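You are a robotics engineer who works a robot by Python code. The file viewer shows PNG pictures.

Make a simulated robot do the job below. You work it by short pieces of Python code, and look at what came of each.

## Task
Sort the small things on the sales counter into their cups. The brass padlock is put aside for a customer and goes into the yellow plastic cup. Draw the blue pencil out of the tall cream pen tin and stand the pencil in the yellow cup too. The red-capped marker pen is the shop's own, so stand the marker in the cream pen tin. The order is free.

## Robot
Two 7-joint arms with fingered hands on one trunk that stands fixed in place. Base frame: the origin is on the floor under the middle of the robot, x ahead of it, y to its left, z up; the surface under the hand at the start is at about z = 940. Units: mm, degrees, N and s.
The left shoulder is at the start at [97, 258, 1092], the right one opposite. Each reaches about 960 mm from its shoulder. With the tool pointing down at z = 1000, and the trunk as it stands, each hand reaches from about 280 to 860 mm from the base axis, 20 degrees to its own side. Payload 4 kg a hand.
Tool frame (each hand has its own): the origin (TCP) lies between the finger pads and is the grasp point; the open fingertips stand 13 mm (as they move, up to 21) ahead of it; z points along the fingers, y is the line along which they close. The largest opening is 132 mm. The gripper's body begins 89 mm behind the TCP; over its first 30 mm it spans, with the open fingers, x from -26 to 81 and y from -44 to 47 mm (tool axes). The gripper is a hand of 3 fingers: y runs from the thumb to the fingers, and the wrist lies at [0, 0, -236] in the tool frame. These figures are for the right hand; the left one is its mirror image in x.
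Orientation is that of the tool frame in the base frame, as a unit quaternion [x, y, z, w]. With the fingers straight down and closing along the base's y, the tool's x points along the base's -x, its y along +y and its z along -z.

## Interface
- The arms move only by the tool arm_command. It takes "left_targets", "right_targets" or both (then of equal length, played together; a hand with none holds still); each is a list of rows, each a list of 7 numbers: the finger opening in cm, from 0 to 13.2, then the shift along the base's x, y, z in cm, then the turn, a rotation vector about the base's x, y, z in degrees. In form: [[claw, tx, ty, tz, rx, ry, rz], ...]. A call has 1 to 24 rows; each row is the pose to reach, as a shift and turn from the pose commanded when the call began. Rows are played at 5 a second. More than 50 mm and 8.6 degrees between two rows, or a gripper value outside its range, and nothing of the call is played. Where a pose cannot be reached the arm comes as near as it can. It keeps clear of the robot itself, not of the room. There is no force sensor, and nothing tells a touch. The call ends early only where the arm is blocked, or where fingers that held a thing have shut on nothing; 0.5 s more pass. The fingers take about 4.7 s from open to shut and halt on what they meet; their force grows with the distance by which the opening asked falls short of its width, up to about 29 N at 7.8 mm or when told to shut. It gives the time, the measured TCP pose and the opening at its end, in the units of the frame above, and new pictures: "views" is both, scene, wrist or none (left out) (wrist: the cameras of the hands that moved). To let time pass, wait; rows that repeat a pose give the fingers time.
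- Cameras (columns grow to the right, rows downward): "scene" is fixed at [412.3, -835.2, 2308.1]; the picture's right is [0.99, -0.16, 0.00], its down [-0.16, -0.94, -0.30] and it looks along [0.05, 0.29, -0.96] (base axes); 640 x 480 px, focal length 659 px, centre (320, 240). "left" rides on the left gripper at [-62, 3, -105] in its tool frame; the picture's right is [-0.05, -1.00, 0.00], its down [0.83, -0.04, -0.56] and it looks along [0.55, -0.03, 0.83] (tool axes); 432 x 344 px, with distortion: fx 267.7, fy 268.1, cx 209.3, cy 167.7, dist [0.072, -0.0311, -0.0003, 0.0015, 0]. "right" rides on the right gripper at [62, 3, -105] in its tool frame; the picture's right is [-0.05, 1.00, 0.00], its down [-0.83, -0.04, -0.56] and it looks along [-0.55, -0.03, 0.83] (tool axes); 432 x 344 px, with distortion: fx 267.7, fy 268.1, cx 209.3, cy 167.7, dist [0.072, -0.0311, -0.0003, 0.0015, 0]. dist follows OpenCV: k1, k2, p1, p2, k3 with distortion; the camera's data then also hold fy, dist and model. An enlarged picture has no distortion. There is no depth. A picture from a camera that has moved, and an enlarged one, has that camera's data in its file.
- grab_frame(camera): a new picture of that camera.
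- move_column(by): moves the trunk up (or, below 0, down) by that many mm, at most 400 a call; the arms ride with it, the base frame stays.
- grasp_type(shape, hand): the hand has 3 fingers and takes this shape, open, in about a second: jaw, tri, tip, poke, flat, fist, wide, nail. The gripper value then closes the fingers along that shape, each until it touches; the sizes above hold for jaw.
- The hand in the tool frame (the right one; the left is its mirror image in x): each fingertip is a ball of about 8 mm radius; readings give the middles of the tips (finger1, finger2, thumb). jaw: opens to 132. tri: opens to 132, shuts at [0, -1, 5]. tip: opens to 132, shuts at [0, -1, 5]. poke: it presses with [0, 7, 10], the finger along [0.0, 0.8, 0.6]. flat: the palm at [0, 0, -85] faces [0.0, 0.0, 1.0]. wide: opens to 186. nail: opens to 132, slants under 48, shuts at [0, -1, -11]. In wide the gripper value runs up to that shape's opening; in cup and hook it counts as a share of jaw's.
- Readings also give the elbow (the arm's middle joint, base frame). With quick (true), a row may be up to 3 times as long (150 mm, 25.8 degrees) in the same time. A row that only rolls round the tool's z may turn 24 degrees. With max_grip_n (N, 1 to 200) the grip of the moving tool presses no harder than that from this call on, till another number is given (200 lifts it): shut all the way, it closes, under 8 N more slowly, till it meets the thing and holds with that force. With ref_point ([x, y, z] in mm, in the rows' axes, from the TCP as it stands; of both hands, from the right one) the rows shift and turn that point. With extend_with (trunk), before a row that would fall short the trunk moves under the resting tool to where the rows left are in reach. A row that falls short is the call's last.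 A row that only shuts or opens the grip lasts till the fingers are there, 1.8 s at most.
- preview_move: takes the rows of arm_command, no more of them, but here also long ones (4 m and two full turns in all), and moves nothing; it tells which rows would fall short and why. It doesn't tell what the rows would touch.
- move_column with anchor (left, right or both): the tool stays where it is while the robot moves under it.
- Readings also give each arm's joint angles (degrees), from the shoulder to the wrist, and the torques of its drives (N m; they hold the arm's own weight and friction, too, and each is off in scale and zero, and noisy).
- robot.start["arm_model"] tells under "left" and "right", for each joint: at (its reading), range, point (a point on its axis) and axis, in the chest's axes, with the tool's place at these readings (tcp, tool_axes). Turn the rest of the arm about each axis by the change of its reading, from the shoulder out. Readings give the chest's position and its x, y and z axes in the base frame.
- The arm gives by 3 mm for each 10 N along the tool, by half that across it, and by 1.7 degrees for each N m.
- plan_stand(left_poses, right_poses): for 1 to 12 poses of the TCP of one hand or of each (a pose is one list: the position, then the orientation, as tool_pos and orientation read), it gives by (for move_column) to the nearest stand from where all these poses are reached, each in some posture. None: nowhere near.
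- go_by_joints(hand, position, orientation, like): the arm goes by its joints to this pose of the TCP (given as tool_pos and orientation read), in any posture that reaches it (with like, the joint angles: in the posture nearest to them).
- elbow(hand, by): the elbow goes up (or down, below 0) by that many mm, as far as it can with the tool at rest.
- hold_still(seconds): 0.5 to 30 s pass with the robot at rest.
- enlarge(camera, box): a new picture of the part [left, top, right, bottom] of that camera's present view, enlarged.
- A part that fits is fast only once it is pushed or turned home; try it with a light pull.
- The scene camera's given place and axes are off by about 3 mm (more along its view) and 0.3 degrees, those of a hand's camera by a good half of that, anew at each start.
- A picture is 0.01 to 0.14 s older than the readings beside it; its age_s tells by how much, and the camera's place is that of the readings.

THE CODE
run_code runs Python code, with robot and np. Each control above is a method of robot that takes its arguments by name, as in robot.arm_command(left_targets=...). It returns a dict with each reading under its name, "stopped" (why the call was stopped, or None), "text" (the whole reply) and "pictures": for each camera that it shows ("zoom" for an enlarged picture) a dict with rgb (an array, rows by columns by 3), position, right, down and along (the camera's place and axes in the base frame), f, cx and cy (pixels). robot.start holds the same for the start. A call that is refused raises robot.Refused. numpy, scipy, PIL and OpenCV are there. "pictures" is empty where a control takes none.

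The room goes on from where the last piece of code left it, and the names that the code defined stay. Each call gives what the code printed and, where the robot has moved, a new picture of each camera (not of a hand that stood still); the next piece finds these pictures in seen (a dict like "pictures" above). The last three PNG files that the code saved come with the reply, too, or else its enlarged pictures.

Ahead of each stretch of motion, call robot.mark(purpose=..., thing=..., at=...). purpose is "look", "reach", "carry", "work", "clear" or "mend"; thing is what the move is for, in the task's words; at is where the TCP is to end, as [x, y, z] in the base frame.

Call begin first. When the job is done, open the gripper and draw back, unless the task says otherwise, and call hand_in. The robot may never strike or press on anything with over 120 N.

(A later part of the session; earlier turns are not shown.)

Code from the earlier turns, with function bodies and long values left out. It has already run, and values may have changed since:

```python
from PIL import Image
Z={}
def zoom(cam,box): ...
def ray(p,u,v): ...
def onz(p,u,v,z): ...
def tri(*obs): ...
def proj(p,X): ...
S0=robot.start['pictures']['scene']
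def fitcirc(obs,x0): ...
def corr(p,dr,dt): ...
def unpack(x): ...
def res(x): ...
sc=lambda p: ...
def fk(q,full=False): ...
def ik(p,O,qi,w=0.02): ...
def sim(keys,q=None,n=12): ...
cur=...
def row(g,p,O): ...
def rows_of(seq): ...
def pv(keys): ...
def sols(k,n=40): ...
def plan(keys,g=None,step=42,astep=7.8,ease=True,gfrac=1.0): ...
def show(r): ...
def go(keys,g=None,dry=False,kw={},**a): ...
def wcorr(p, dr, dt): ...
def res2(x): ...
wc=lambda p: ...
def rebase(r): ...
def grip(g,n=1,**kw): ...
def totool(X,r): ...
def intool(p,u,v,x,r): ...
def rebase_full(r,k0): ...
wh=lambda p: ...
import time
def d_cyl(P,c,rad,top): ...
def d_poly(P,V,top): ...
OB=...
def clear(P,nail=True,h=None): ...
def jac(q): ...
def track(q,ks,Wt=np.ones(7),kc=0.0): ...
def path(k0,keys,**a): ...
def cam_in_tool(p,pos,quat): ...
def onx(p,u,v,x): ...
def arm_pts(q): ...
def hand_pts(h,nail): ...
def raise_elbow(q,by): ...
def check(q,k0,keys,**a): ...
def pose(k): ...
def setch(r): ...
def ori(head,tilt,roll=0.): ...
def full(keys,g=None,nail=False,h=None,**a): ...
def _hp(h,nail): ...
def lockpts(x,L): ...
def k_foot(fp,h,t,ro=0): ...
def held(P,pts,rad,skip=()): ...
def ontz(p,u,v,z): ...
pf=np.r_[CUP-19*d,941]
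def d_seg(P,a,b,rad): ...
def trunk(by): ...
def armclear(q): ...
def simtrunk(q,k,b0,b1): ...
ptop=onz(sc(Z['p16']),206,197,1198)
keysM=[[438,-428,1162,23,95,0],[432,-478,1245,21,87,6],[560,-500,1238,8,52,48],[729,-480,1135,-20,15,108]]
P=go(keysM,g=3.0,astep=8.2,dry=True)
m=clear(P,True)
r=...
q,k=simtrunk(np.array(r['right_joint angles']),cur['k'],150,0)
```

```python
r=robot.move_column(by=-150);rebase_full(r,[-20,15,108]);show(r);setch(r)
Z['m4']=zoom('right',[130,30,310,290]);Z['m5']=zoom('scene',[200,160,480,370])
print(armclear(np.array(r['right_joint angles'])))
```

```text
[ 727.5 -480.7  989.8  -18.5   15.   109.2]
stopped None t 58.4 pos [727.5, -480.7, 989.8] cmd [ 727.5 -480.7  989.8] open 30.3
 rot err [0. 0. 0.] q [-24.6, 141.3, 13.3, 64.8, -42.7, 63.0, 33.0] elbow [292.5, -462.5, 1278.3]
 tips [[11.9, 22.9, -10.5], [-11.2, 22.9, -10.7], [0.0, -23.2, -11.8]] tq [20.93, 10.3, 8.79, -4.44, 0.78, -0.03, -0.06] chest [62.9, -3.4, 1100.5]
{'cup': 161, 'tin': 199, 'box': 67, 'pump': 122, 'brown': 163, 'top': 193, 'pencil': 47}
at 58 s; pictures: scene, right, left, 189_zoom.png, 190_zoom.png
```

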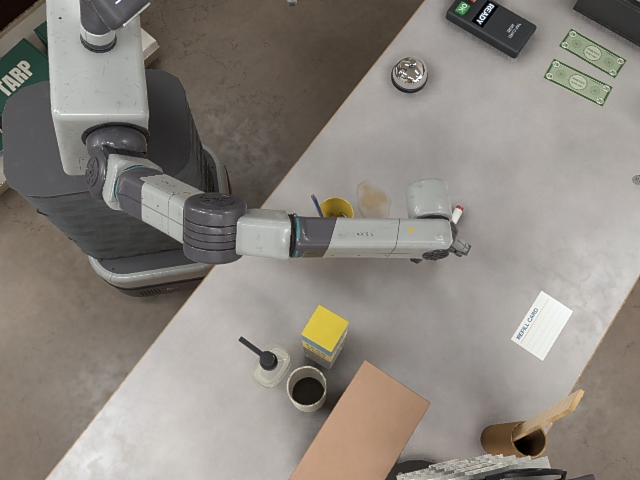

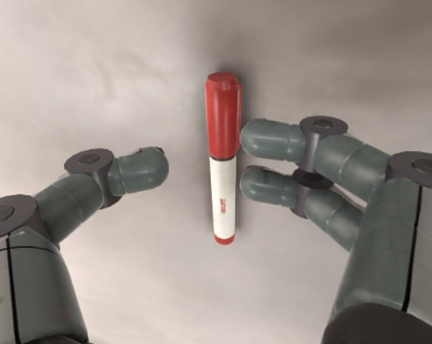

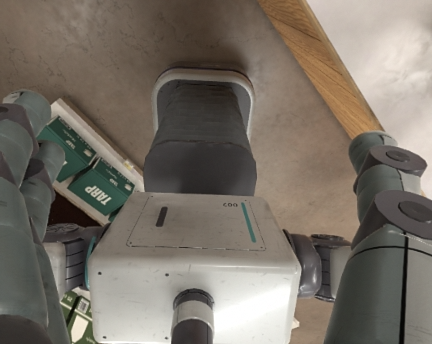

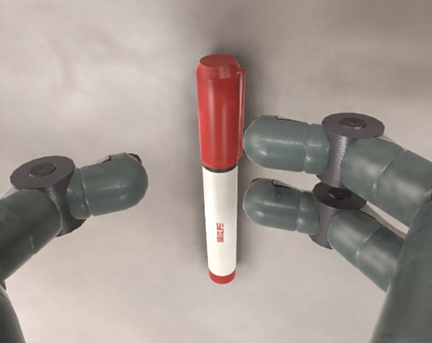

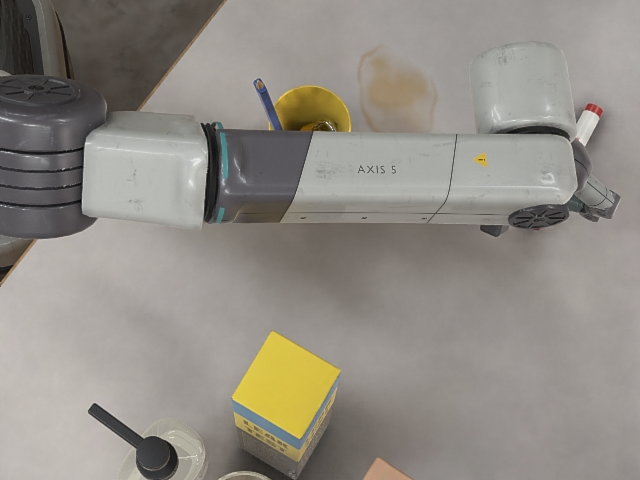

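```python
for c_ in (lambda p:p,wh,wc):
    a,b,e_=[onz(c_(Z['m4']),*u,947.3) for u in [(217.5,60.5),(220,163),(221.5,277)]];u_=(e_-a)/np.linalg.norm(e_-a)
    print(a,b,e_,np.linalg.norm(e_-a),np.degrees(np.arctan2(u_[1],u_[0])),'dia',np.linalg.norm(onz(c_(Z['m4']),197,100,947.3)-onz(c_(Z['m4']),240,100,947.3)),'grasp',a+u_*22)
print(tri((wh(Z['m4']),217.5,60.5),(wh(Z['m2']),210,53)))
q=np.array(r['right_joint angles'])
for by in (0,-40,-60,-80):
    qq=raise_elbow(q,by) if by else q;print(by,{k:v for k,v in armclear(qq).items() if v<70})
    q2=check(qq,cur['k'],[[731,-479,965,-19,0,110],[731,-479,936,-19,0,110]])
```

```text
[ 719.8 -495.4  947.3] [ 750.5 -456.7  947.3] [ 806.4 -387.5  947.3] 138.41381955144394 51.25265684627081 dia 18.533546737949848 grasp [ 733.6 -478.2  947.3]
[ 718.7 -495.8  947.3] [ 749.4 -457.   947.3] [ 805.3 -387.7  947.3] 138.5174102105756 51.289612162112235 dia 18.53326297134148 grasp [ 732.4 -478.6  947.3]
[ 717.5 -496.2  947.3] [ 748.2 -457.4  947.3] [ 804.1 -388.   947.3] 138.62132629318208 51.32657716501843 dia 18.53299695990863 grasp [ 731.3 -479.   947.3]
(array([ 717. , -496.7,  951.5]), array([0.2, 0.2]))
0 {'box': 67, 'pencil': 47}
  -> [731, -479, 936, -19, 0, 110] q [-44.0, 146.0, 20.0, 43.0, -35.0, 80.0, 26.0] elb [359.0, -442.0, 1212.0] err 0.0 lim [2] {'box': 64, 'pencil': 11}
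-40 {'box': 42, 'pencil': 56}
  -> [731, -479, 936, -19, 0, 110] q [-48.0, 142.0, 34.0, 41.0, -47.0, 83.0, 29.0] elb [357.0, -455.0, 1194.0] err 0.0 lim [] {'box': 42, 'pencil': 22}
-60 {'box': 29, 'pump': 53, 'pencil': 61}
  -> [731, -479, 936, -19, 0, 110] q [-51.0, 140.0, 44.0, 40.0, -56.0, 86.0, 30.0] elb [357.0, -462.0, 1181.0] err 0.0 lim [] {'box': 30, 'pump': 61, 'pencil': 29}
-80 {'box': 20, 'pump': 37, 'pencil': 65}
  -> [731, -479, 936, -19, 0, 110] q [-54.0, 138.0, 54.0, 40.0, -64.0, 88.0, 32.0] elb [357.0, -467.0, 1168.0] err 0.0 lim [] {'box': 21, 'pump': 47, 'pencil': 34}
at 58 s; pictures: none, as the robot has not moved
```

```python
r=robot.elbow(hand='right',by=-45);show(r);setch(r)
rebase_full(r,[-20,15,108])
keys=[[731.0,-478.4,962,-19,0,109.7],[731.0,-478.4,934.5,-19,0,109.7]]
q=check(np.array(r['right_joint angles']),cur['k'],keys)
if min(armclear(q).values())>15:
    r=go(keys,g=3.4,step=11,astep=5,gfrac=0.4);print(armclear(np.array(r['right_joint angles'])))
    Z['m6']=zoom('right',[110,80,330,260])
```

```text
stopped None t 59.7 pos [729.4, -479.7, 987.0] cmd [ 727.5 -480.7  989.8] open 30.3
 rot err [-0.   0.3  0.1] q [-33.6, 131.6, 37.6, 62.3, -63.5, 72.4, 39.2] elbow [294.0, -499.1, 1230.9]
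 tips [[11.9, 22.9, -10.5], [-11.2, 22.9, -10.7], [0.0, -23.2, -11.8]] tq [21.51, 9.48, 11.16, -3.1, 0.7, -0.05, -0.01] chest [63.6, -1.8, 1101.1]
[ 729.4 -479.7  987.   -18.8   14.8  108.8]
  -> [731.0, -478.0, 934.0, -19.0, 0.0, 110.0] q [-49.0, 141.0, 39.0, 41.0, -52.0, 84.0, 29.0] elb [357.0, -458.0, 1187.0] err 0.0 lim [] {'box': 36, 'pencil': 25}
7 rows
stopped None t 61.6 pos [730.8, -477.6, 936.3] cmd [ 731.  -478.4  934.5] open 34.3
 rot err [-0.  -0.3  0.1] q [-47.5, 140.0, 38.0, 43.3, -51.6, 83.8, 30.3] elbow [349.8, -463.3, 1196.2]
 tips [[11.9, 24.6, -12.5], [-12.3, 25.0, -12.1], [0.3, -26.3, -12.3]] tq [18.58, 5.01, 5.63, -2.42, 0.27, 0.05, -0.04] chest [63.3, -1.4, 1101.6]
{'cup': 127, 'tin': 160, 'box': 47, 'pump': 84, 'brown': 160, 'top': 154, 'pencil': 29}
at 62 s; pictures: scene, right, left, 194_zoom.png
```

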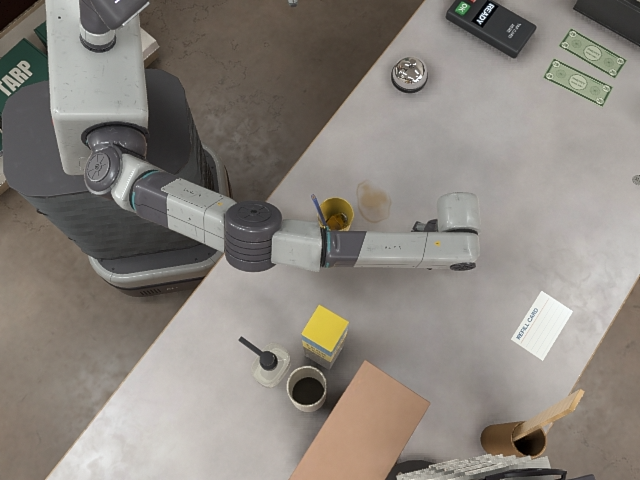

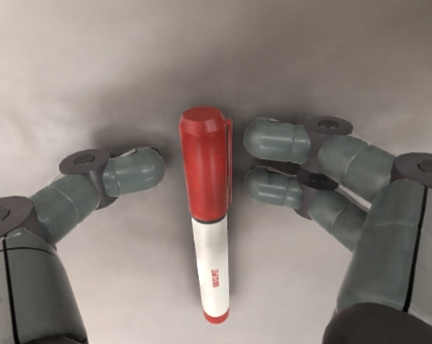

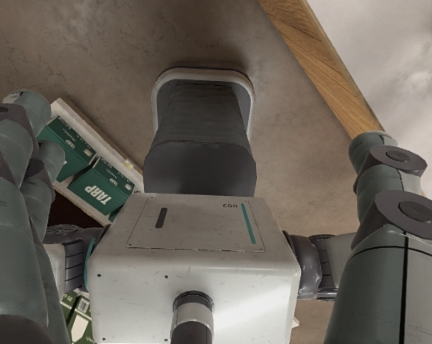

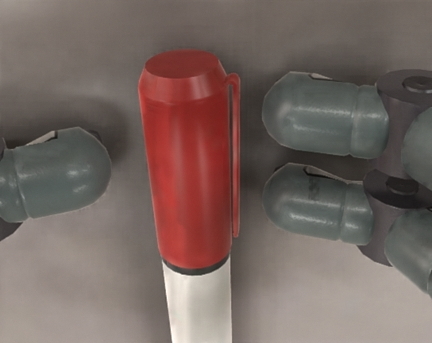

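```python
r=grip(0,max_grip_n=5)
Z['m7']=zoom('right',[110,80,330,344])
robot.mark(purpose='carry',thing='red-capped marker pen',at=[420,-729,1136])
if 8<r['right_opening']<24:
    r=go([[730.5,-478.4,962,-19,0,109.7]],step=8,ease=False)
    Z['m8']=zoom('right',[110,80,330,344])
```

```text
stopped None t 63.2 pos [731.9, -476.7, 935.0] cmd [ 731.  -478.4  934.5] open 16.6
 rot err [ 0.1 -0.2  0.1] q [-47.5, 139.9, 38.0, 43.3, -51.6, 83.8, 30.3] elbow [349.8, -463.3, 1196.2]
 tips [[11.8, 13.9, -11.7], [-12.0, 13.9, -11.5], [0.3, -17.7, -12.7]] tq [20.2, 4.2, 5.71, -2.62, 0.2, -0.06, 0.0] chest [63.6, -1.5, 1101.4]
4 rows
stopped None t 64.5 pos [732.6, -478.6, 959.4] cmd [ 730.5 -478.4  962. ] open 13.7
 rot err [-0.1 -0.  -0.1] q [-45.8, 140.9, 37.6, 41.7, -51.1, 86.3, 29.7] elbow [348.7, -454.8, 1203.7]
 tips [[12.3, 13.5, -10.9], [-11.4, 14.1, -10.7], [-0.1, -16.1, -12.0]] tq [25.57, 5.77, 8.06, -3.5, 0.72, 0.04, 0.03] chest [63.9, -1.5, 1100.7]
at 64 s; pictures: scene, right, 197_zoom.png, 199_zoom.png
```

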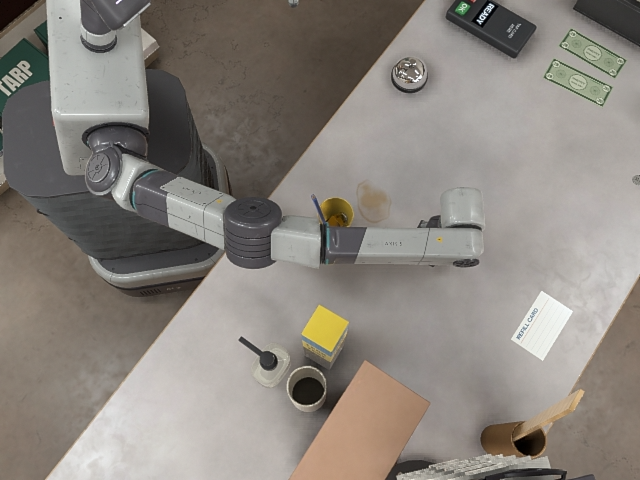

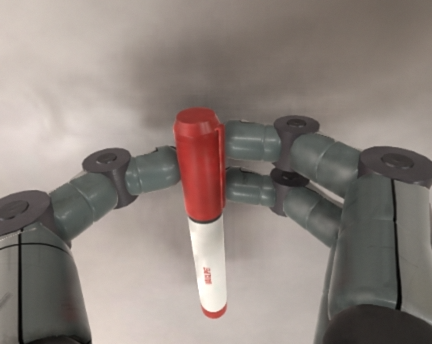

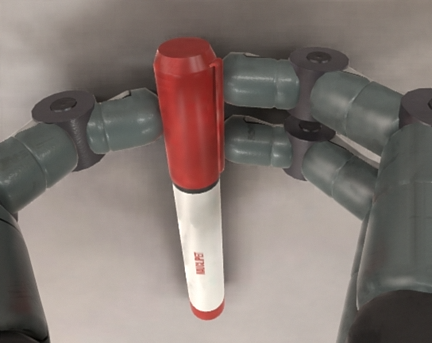

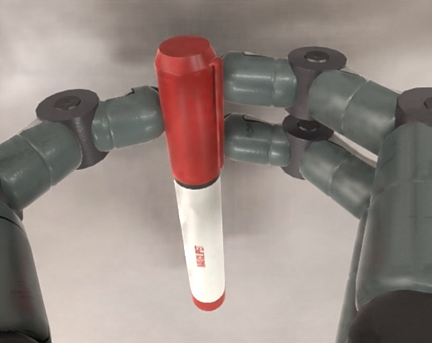

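```python
mk=np.array([[x,-1,-11+max(0,-x)*0.06] for x in np.linspace(-118,21,8)])
setch(r);seg1=[[700,-484,1010,-14,15,106]]
q=full(seg1,nail=True,h=7,step=20,astep=5)
q,k=simtrunk(q,seg1[-1],0,220)
seg2=[[570,-530,1345,-9,45,62],[430,-640,1365,-3,76,16],[420,-729.5,1262,0,87,0]]
q=check(q,k,seg2);P=[(0,kk) for kk in path(k,seg2,step=32,astep=6.5)];clear(P,True,7);held(P,mk,10)
seg3=[[420,-729.5,1136,0,87,0]];q=check(q,seg2[-1],seg3);clear([(0,kk) for kk in path(seg2[-1],seg3)],True,15)
setch(r)
```

```text
5 rows
every row is in reach
right fingertips at the last pose, as now bent (base frame): [[680.0, -487.0, 1015.0], [692.0, -466.0, 1017.0], [711.0, -492.0, 1025.0]]
{'top': (np.float64(29.4), 0, [12.0, 15.0, -10.0])}
  -> [700, -484, 1010, -14, 15, 106] q [-28.0, 128.0, 36.0, 67.0, -64.0, 74.0, 32.0] elb [269.0, -515.0, 1236.0] err 0.0 lim [] {'box': 28, 'pump': 61, 'pencil': 31}
  trunk 220 [-62.0, 143.0, 38.0, 38.0, -51.0, 73.0, 20.0] [266.0, -446.0, 1449.0] 0.0 {'box': 44}
  -> [420.0, -730.0, 1262.0, 0.0, 87.0, 0.0] q [-3.0, 34.0, 63.0, 90.0, -90.0, 63.0, -146.0] elb [5.0, -472.0, 1071.0] err 0.0 lim [] {}
{'box': (np.float64(58.7), 23, [0.0, -35.0, -19.0]), 'brown': (np.float64(34.2), 23, [12.0, 35.0, -19.0])}
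0 [ 746. -380. 1251.] {}
1 [ 721. -378. 1267.] {}
2 [ 697. -378. 1280.] {}
3 [ 673. -380. 1292.] {}
4 [ 649. -383. 1301.] {}
5 [ 625. -389. 1308.] {}
6 [ 602. -396. 1312.] {}
7 [ 579. -404. 1313.] {}
8 [ 557. -414. 1312.] {}
9 [ 536. -425. 1307.] {}
10 [ 515. -438. 1301.] {}
11 [ 494. -454. 1295.] {}
12 [ 474. -470. 1289.] {}
13 [ 454. -489. 1283.] {}
14 [ 437. -510. 1277.] {}
15 [ 422. -532. 1271.] {}
16 [ 410. -556. 1265.] {}
17 [ 403. -582. 1260.] {}
18 [ 401. -610. 1255.] {}
19 [ 402. -643. 1235.] {'box': 21}
20 [ 403. -670. 1210.] {'box': 10}
21 [ 406. -694. 1183.] {'box': 27}
22 [ 408. -717. 1157.] {'tin': 37, 'box': 43}
23 [ 410. -728. 1144.] {'tin': 24}
  -> [420.0, -730.0, 1136.0, 0.0, 87.0, 0.0] q [-3.0, 23.0, 62.0, 83.0, -87.0, 62.0, -165.0] elb [6.0, -420.0, 1037.0] err 0.0 lim [] {'top': 56}
{'tin': (np.float64(5.2), 4, [-12.0, 36.0, -16.0]), 'box': (np.float64(25.0), 2, [0.0, -43.0, -19.0]), 'pump': (np.float64(4.4), 4, [-18.0, -37.0, -95.0]), 'brown': (np.float64(28.7), 0, [12.0, 43.0, -19.0])}
at 64 s; pictures: scene
```

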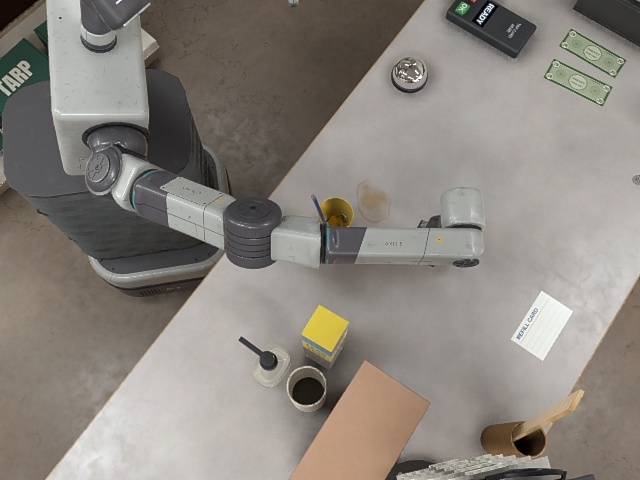

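```python
r=go(seg1,step=20,astep=5)
if not r['stopped']:
    r=robot.move_column(by=200);rebase_full(r,[-14,15,106]);show(r);setch(r)
    seg2=[[570,-535,1335,-8,45,62],[432,-660,1362,-1,75,16],[420,-724,1320,2,83,3],[421,-728,1255,3,85,0]]
    q=full(seg2,nail=True,h=7,step=36,astep=6.5);held(plan(seg2,step=36,astep=6.5),mk,10)
    seg3=[[421,-728,1135,3,85,0]];q=check(q,seg2[-1],seg3);clear([(0,kk) for kk in path(seg2[-1],seg3)],True,15)
```

```text
5 rows
stopped None t 65.9 pos [699.9, -484.2, 1008.7] cmd [ 700. -484. 1010.] open 13.6
 rot err [ 0.  -0.  -0.5] q [-27.7, 126.7, 37.3, 68.4, -66.1, 74.8, 33.4] elbow [262.6, -520.1, 1235.1]
 tips [[12.3, 13.5, -10.9], [-11.4, 14.1, -10.7], [-0.1, -16.1, -12.0]] tq [20.91, 11.14, 12.1, -2.64, 0.73, -0.1, -0.01] chest [64.2, -1.9, 1101.5]
[ 699.9 -485.7 1206.2  -15.2   15.3  105.2]
stopped None t 68.8 pos [699.9, -485.7, 1206.2] cmd [ 699.9 -485.7 1206.2] open 13.6
 rot err [0. 0. 0.] q [-47.4, 145.9, 15.2, 50.6, -35.2, 65.5, 19.8] elbow [259.9, -439.9, 1473.4]
 tips [[12.3, 13.5, -10.9], [-11.4, 14.1, -10.7], [-0.1, -16.1, -12.0]] tq [25.06, 7.38, 7.36, -4.84, 0.74, 0.02, 0.02] chest [-11.4, -2.5, 1312.3]
24 rows
every row is in reach
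right fingertips at the last pose, as now bent (base frame): [[412.0, -741.0, 1270.0], [410.0, -741.0, 1247.0], [409.0, -710.0, 1259.0]]
{'box': (np.float64(53.8), 23, [0.0, -35.0, -19.0]), 'brown': (np.float64(32.3), 23, [12.0, 35.0, -19.0])}
  -> [421, -728, 1255, 3, 85, 0] q [129.0, 129.0, -115.0, 93.0, -38.0, 36.0, -163.0] elb [-121.0, -542.0, 1187.0] err 0.0 lim [2] {}
0 [ 746. -382. 1228.] {}
1 [ 722. -380. 1245.] {}
2 [ 698. -379. 1260.] {}
3 [ 674. -381. 1273.] {}
4 [ 650. -385. 1284.] {}
5 [ 626. -391. 1293.] {}
6 [ 603. -398. 1298.] {}
7 [ 580. -407. 1301.] {}
8 [ 559. -417. 1301.] {}
9 [ 538. -429. 1298.] {}
10 [ 517. -443. 1294.] {}
11 [ 496. -459. 1289.] {}
12 [ 475. -477. 1284.] {}
13 [ 456. -498. 1279.] {}
14 [ 439. -520. 1274.] {}
15 [ 424. -544. 1269.] {}
16 [ 412. -570. 1264.] {}
17 [ 404. -597. 1259.] {}
18 [ 400. -626. 1254.] {'box': 43}
19 [ 399. -661. 1242.] {'box': 28}
20 [ 399. -700. 1222.] {'box': 38}
21 [ 403. -722. 1190.] {}
22 [ 406. -727. 1155.] {'tin': 35}
23 [ 407. -728. 1138.] {'tin': 17}
  -> [421, -728, 1135, 3, 85, 0] q [149.0, 140.0, -129.0, 87.0, -49.0, 42.0, -171.0] elb [-94.0, -497.0, 1098.0] err 0.0 lim [7] {}
{'tin': (np.float64(4.8), 3, [-12.0, 36.0, -16.0]), 'box': (np.float64(25.4), 1, [0.0, -43.0, -19.0]), 'pump': (np.float64(8.4), 3, [-18.0, -37.0, -95.0]), 'brown': (np.float64(26.5), 3, [12.0, 43.0, -19.0])}
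at 69 s; pictures: scene, right, left
```

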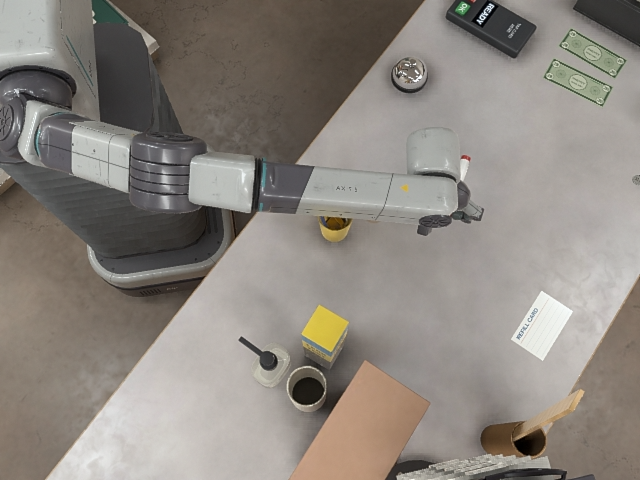

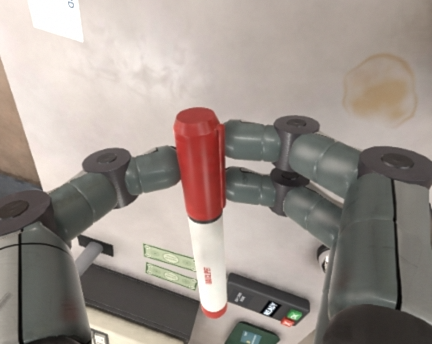

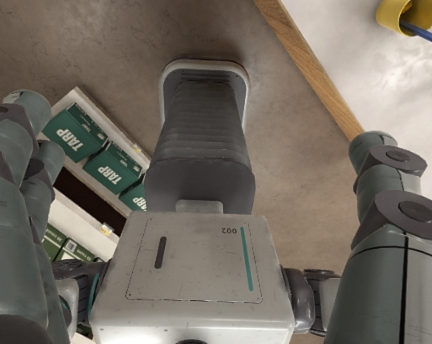

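```python
q_=np.array(r['right_joint angles'])
for mid in ([570,-535,1335,-8,45,62],[600,-535,1320,-8,55,70],[620,-540,1310,-10,58,80],[600,-540,1310,0,58,75],[630,-560,1310,0,60,80]):
    s2=[mid,[436,-660,1362,0,80,20],[420,-724,1320,1,84,3],[421,-728.5,1255,1,85,0]]
    ks=path(cur['k'],s2,step=36,astep=6.5);o=track(q_,ks);Q=np.array([q_]+[x[0] for x in o]);print(mid,len(ks),np.abs(np.diff(Q,axis=0)).max(0))
    q=check(q_,cur['k'],s2,step=36,astep=6.5);check(q,s2[-1],[[421,-728.5,1135,1,85,0]])
```

```text
[570, -535, 1335, -8, 45, 62] 24 [14.4  4.1 13.1  6.8  5.   6.1 14.1]
  -> [421.0, -728.0, 1255.0, 1.0, 85.0, 0.0] q [130.0, 130.0, -115.0, 95.0, -42.0, 34.0, -160.0] elb [-122.0, -538.0, 1181.0] err 0.0 lim [2] {}
  -> [421.0, -728.0, 1135.0, 1.0, 85.0, 0.0] q [147.0, 140.0, -129.0, 89.0, -49.0, 39.0, -171.0] elb [-100.0, -496.0, 1100.0] err 0.0 lim [7] {}
[600, -535, 1320, -8, 55, 70] 24 [12.   3.3 11.   7.8  5.5  5.7 14.9]
  -> [421.0, -728.0, 1255.0, 1.0, 85.0, 0.0] q [130.0, 130.0, -115.0, 95.0, -42.0, 34.0, -160.0] elb [-122.0, -538.0, 1181.0] err 0.0 lim [2] {}
  -> [421.0, -728.0, 1135.0, 1.0, 85.0, 0.0] q [147.0, 140.0, -129.0, 89.0, -49.0, 39.0, -171.0] elb [-100.0, -496.0, 1100.0] err 0.0 lim [7] {}
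[620, -540, 1310, -10, 58, 80] 25 [11.   2.9  9.8  8.2  5.2  6.9 14.4]
  -> [421.0, -728.0, 1255.0, 1.0, 85.0, 0.0] q [131.0, 130.0, -115.0, 95.0, -43.0, 35.0, -159.0] elb [-121.0, -538.0, 1179.0] err 0.0 lim [2] {}
  -> [421.0, -728.0, 1135.0, 1.0, 85.0, 0.0] q [148.0, 140.0, -129.0, 88.0, -50.0, 40.0, -171.0] elb [-99.0, -495.0, 1098.0] err 0.0 lim [7] {}
[600, -540, 1310, 0, 58, 75] 25 [17.   5.1 14.7  7.5  5.2  5.9 12.7]
  -> [421.0, -728.0, 1255.0, 1.0, 85.0, 0.0] q [130.0, 130.0, -115.0, 95.0, -42.0, 34.0, -160.0] elb [-122.0, -539.0, 1183.0] err 0.0 lim [2] {}
  -> [421.0, -728.0, 1135.0, 1.0, 85.0, 0.0] q [147.0, 140.0, -129.0, 89.0, -48.0, 39.0, -171.0] elb [-101.0, -497.0, 1101.0] err 0.0 lim [7] {}
[630, -560, 1310, 0, 60, 80] 25 [22.1  6.3 18.5  6.5  7.9  6.2 12.8]
  -> [421.0, -728.0, 1255.0, 1.0, 85.0, 0.0] q [129.0, 129.0, -115.0, 95.0, -41.0, 34.0, -161.0] elb [-124.0, -539.0, 1185.0] err 0.0 lim [2] {}
  -> [421.0, -728.0, 1135.0, 1.0, 85.0, 0.0] q [146.0, 139.0, -129.0, 89.0, -47.0, 38.0, -172.0] elb [-103.0, -498.0, 1104.0] err 0.0 lim [7] {}
at 69 s; pictures: none, as the robot has not moved
```

```python
seg2=[[600,-535,1320,-8,55,70],[436,-660,1364,0,80,20],[420,-724,1322,1,84,3],[421,-728.5,1255,1,85,0]]
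P=plan(seg2,step=36,astep=6.5)
pr=robot.preview_move(right_targets=rows_of([(0,k[:3],ori(*k[3:])) for _,k in P[1::2]]+[(0,[421,-728.5,z],ori(1,85,0)) for z in (1215,1175,1135)]));print(pr['text'])
mc=min((f(k[:3]+mk@ori(*k[3:]).T)-10).min() for _,k in P for f in OB.values());print(mc)
if 'every row' in pr['text'] and mc>15 and clear(P,True,7)>20:
    r=go(seg2,step=36,astep=6.5)
    Z['t1']=zoom('scene',[250,330,370,430]);Z['t2']=zoom('right',[110,80,330,344])
```

```text
every row is in reach
right fingertips at the last pose, as now bent (base frame): [[412.0, -741.0, 1150.0], [410.0, -741.0, 1127.0], [409.0, -710.0, 1139.0]]
17.790676136745105
{'box': (np.float64(53.2), 23, [0.0, -35.0, -19.0]), 'brown': (np.float64(33.2), 23, [12.0, 35.0, -19.0])}
24 rows
stopped None t 74.2 pos [419.9, -725.2, 1255.5] cmd [ 421.  -728.5 1255. ] open 13.8
 rot err [-0.   0.1 -0.1] q [130.3, 130.5, -114.1, 96.0, -44.9, 34.5, -157.4] elbow [-125.4, -533.6, 1179.1]
 tips [[12.3, 13.5, -10.9], [-11.4, 14.1, -10.7], [-0.1, -16.1, -12.0]] tq [-0.33, -15.32, 14.37, 3.06, 0.71, -0.09, 0.03] chest [-15.0, -4.1, 1311.7]
at 74 s; pictures: scene, right, 209_zoom.png, 210_zoom.png
```

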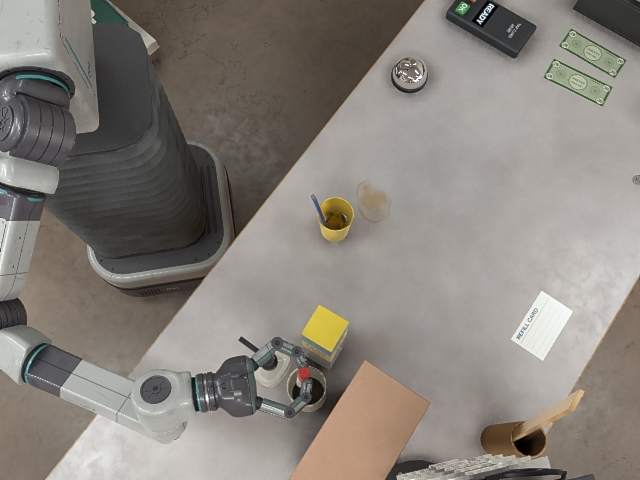

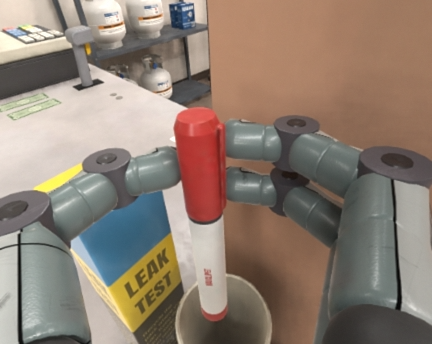

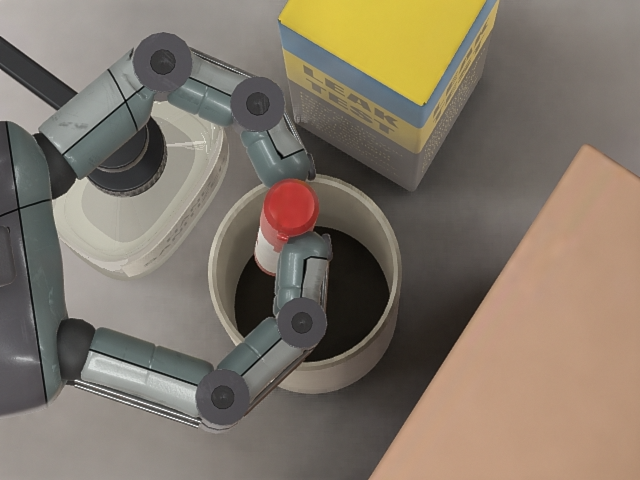

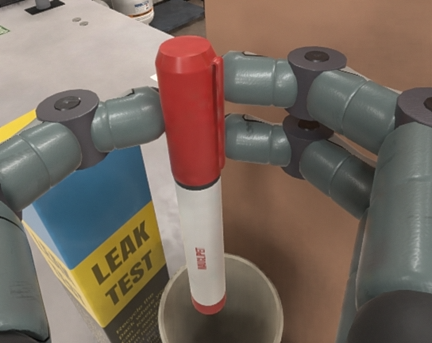

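```python
tl=onz(sc(Z['t1']),277,254,1139);tp=onz(sc(Z['t1']),292,204,1277);tc=onz(sc(Z['t1']),305,271,1109);print(tl,tp,tc)
print('rim',fitcirc([(sc(Z['d']),[(134,250),(295,88),(457,252),(297,417)]),(wh(Z['p3']),[(66,175),(95,115),(150,79),(240,66),(85,230),(140,273),(215,290),(300,277),(355,235)])],[400,-740,1100,40])[0])
sh=tc[:2]-(tl[:2]+tp[:2])/2+[1,0];print(sh)
x,y=cur['p'][:2]+sh
keys=[[x,y,1215,1,85.5,0],[x,y+1,1134,1,86,0]]
setch(r);P=go(keys,dry=True,step=16);m=clear(P,True,15);check(np.array(r['right_joint angles']),cur['k'],keys)
if m>2.5:
    r=go(keys,step=16)
    Z['t3']=zoom('scene',[250,330,370,430])
```

```text
[ 400.2 -724.5 1139. ] [ 409.  -722.6 1277. ] [ 409.2 -729.5 1109. ]
rim [ 409.3 -729.6 1111.2   35.7]
[ 5.6 -5.9]
9 rows
every row is in reach
right fingertips at the last pose, as now bent (base frame): [[417.0, -746.0, 1149.0], [415.0, -746.0, 1125.0], [415.0, -715.0, 1137.0]]
{'tin': (np.float64(3.6), 8, [-12.0, 30.0, -13.0]), 'box': (np.float64(24.5), 8, [0.0, -43.0, -19.0]), 'pump': (np.float64(5.4), 8, [-18.0, -37.0, -95.0]), 'brown': (np.float64(19.6), 3, [12.0, 43.0, -19.0])}
  -> [427.0, -733.0, 1134.0, 1.0, 86.0, 0.0] q [151.0, 140.0, -130.0, 87.0, -51.0, 40.0, -171.0] elb [-90.0, -496.0, 1090.0] err 0.0 lim [7] {}
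9 rows
stopped None t 76.9 pos [427.1, -729.5, 1136.2] cmd [ 426.6 -733.4 1134. ] open 13.8
 rot err [-0.1  0.5 -0.2] q [147.3, 139.6, -129.5, 89.0, -48.1, 38.2, -171.6] elbow [-101.8, -496.3, 1097.2]
 tips [[12.3, 13.5, -10.9], [-11.4, 14.1, -10.7], [-0.1, -16.1, -12.0]] tq [0.81, -18.79, 12.03, 4.78, 0.73, -0.02, -0.02] chest [-15.0, -3.9, 1311.6]
at 77 s; pictures: scene, right, 214_zoom.png
```

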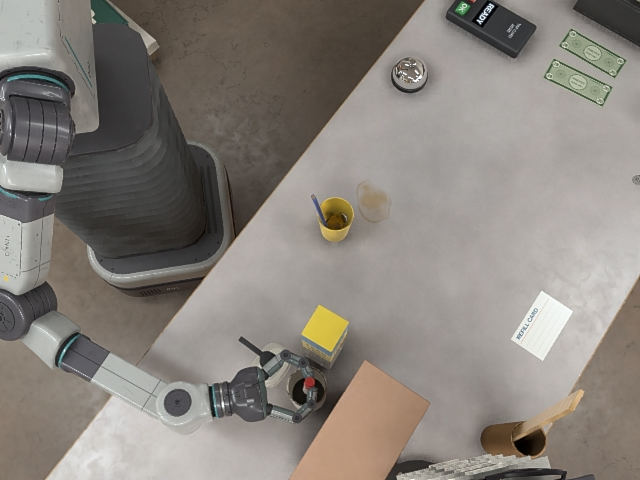

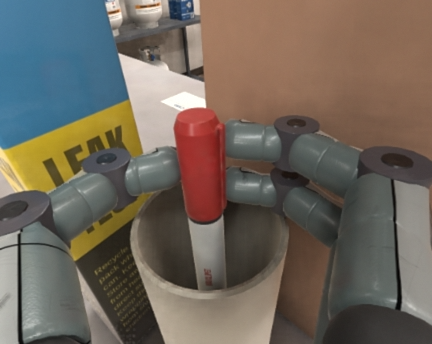

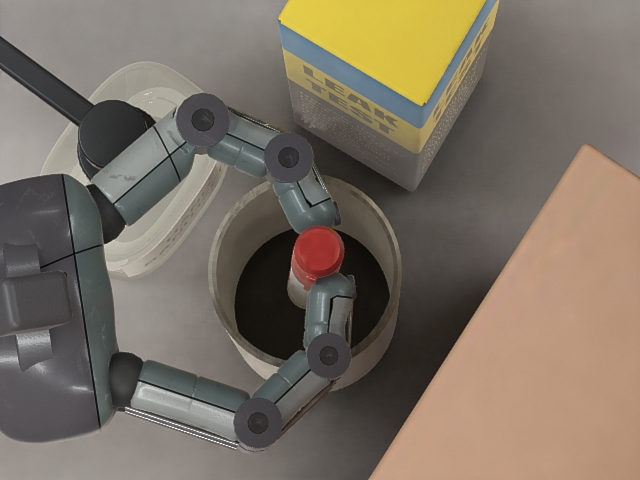

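```python
robot.mark(purpose='clear',thing='red-capped marker pen',at=[350,-728,1270])
r=grip(3.2)
Z['t4']=zoom('scene',[250,330,370,430])
```

```text
stopped None t 78.3 pos [427.1, -729.6, 1136.2] cmd [ 426.6 -733.4 1134. ] open 30.2
 rot err [-0.1  0.5 -0.2] q [147.3, 139.6, -129.5, 89.0, -48.1, 38.2, -171.6] elbow [-101.8, -496.3, 1097.2]
 tips [[12.3, 24.0, -11.0], [-11.5, 23.8, -11.2], [-0.6, -24.8, -11.2]] tq [1.08, -18.29, 11.98, 4.8, 0.65, 0.02, -0.02] chest [-14.9, -3.9, 1311.6]
at 78 s; pictures: scene, right, 217_zoom.png
```

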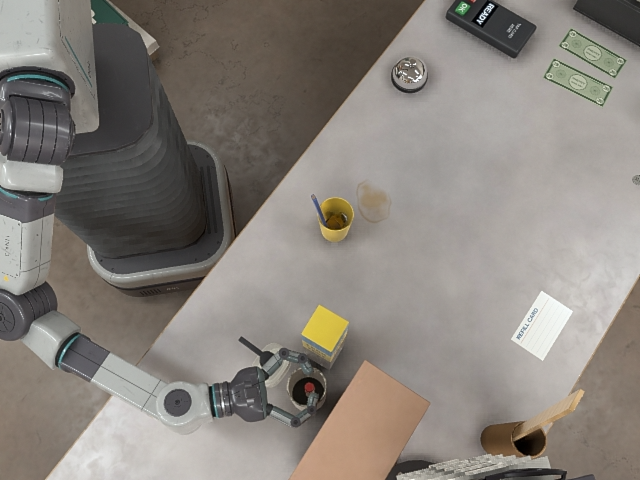

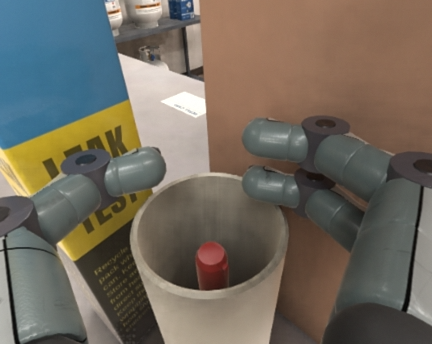

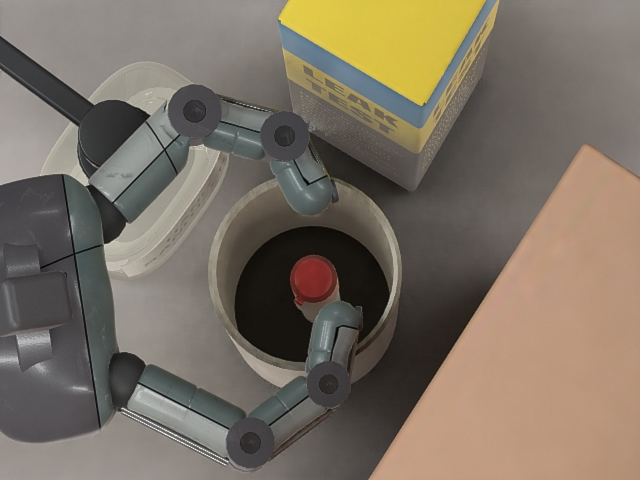

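```python
keys=[[405,-734,1175,1,86,0],[335,-715,1280,0,85,0]]
setch(r);P=go(keys,g=13.2,dry=True,step=11);m=clear(P,True);m2=clear(P[3:],True);check(np.array(r['right_joint angles']),cur['k'],keys)
if m>4 and m2>15:
    r=go(keys,g=13.2,step=11)
    time.sleep(1)
    Z['e1']=zoom('scene',[230,290,390,430]);Z['e2']=zoom('scene',[300,185,370,250])
    Sx=robot.grab_frame(camera='scene')['pictures']['scene']
    Image.fromarray(Z['e1']['rgb']).save('e1.png');Image.fromarray(Z['e2']['rgb']).save('e2.png')
    Image.fromarray(np.concatenate([S0['rgb'],Sx['rgb']],1)).save('e3.png')
```

```text
17 rows
every row is in reach
right fingertips at the last pose, as now bent (base frame): [[325.0, -737.0, 1295.0], [323.0, -737.0, 1272.0], [324.0, -688.0, 1284.0]]
{'tin': (np.float64(8.6), 0, [-12.0, 27.0, -10.0]), 'box': (np.float64(23.2), 0, [0.0, -47.0, -19.0]), 'pump': (np.float64(8.9), 0, [-18.0, -37.0, -95.0]), 'brown': (np.float64(19.2), 0, [12.0, 47.0, -19.0])}
{'tin': (np.float64(36.8), 0, [-12.0, 36.0, 6.0]), 'box': (np.float64(26.2), 0, [0.0, -36.0, 6.0]), 'pump': (np.float64(37.7), 0, [-18.0, -37.0, -95.0]), 'brown': (np.float64(21.0), 0, [12.0, 36.0, 6.0])}
  -> [335, -715, 1280, 0, 85, 0] q [128.0, 141.0, -104.0, 102.0, -49.0, 43.0, -152.0] elb [-174.0, -498.0, 1162.0] err 0.0 lim [7] {}
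17 rows
stopped None t 82.3 pos [336.5, -712.4, 1282.5] cmd [ 335. -715. 1280.] open 127.5
 rot err [0.2 0.1 0.2] q [126.4, 141.1, -102.9, 103.2, -48.6, 42.5, -151.7] elbow [-173.5, -493.8, 1168.3]
 tips [[12.4, 74.1, 4.8], [-11.3, 73.7, 4.2], [0.2, -74.8, 3.3]] tq [-3.35, -11.55, 13.01, 3.17, 0.92, -0.13, -0.06] chest [-15.5, -3.8, 1311.6]
at 82 s; pictures: scene, right, e1.png, e2.png, e3.png
```

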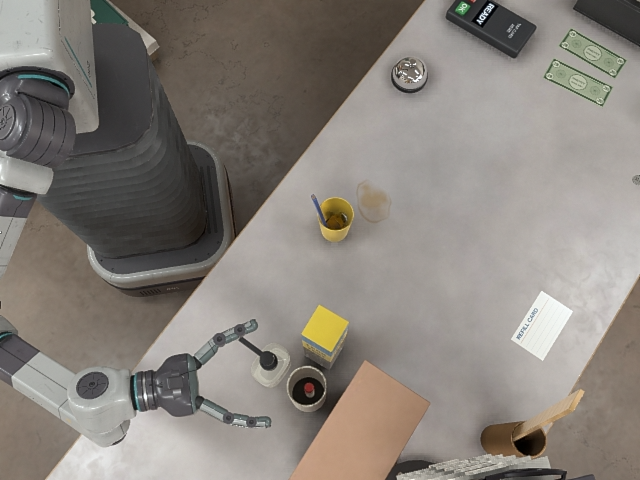

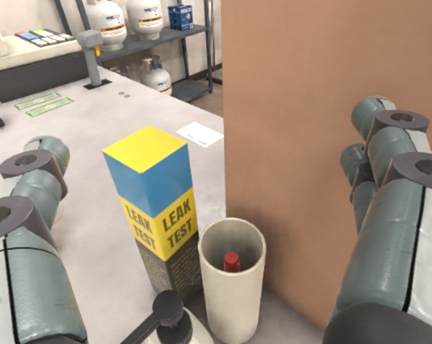

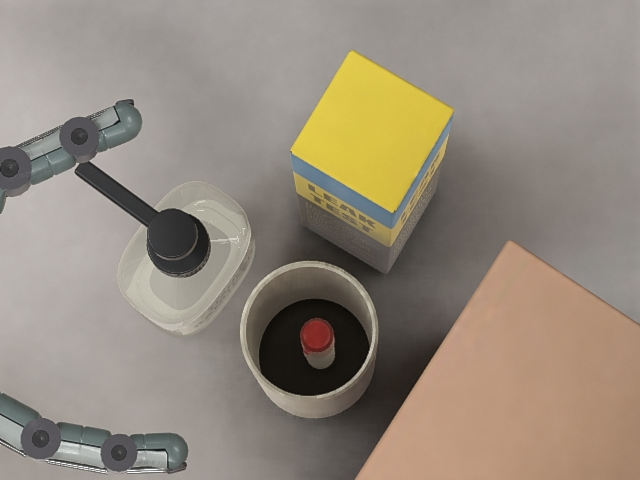

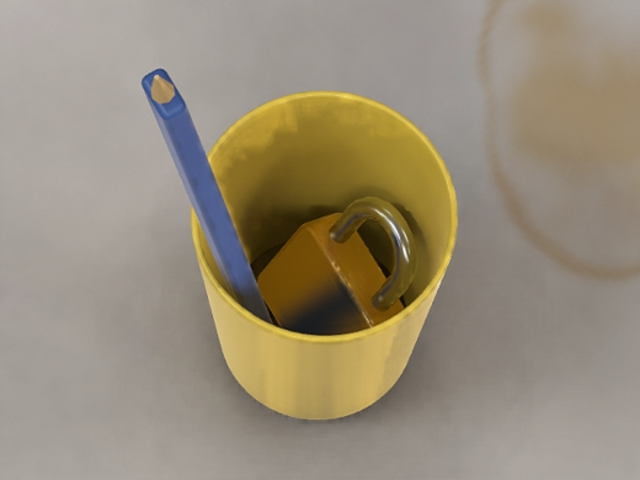

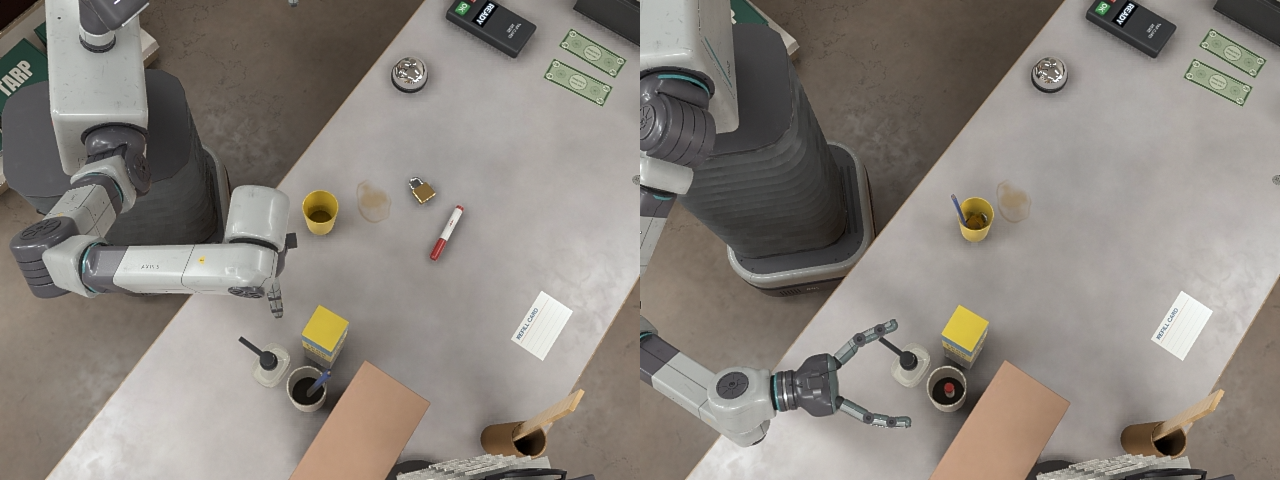

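Request:
hand_in()

```text
Handed in.
```

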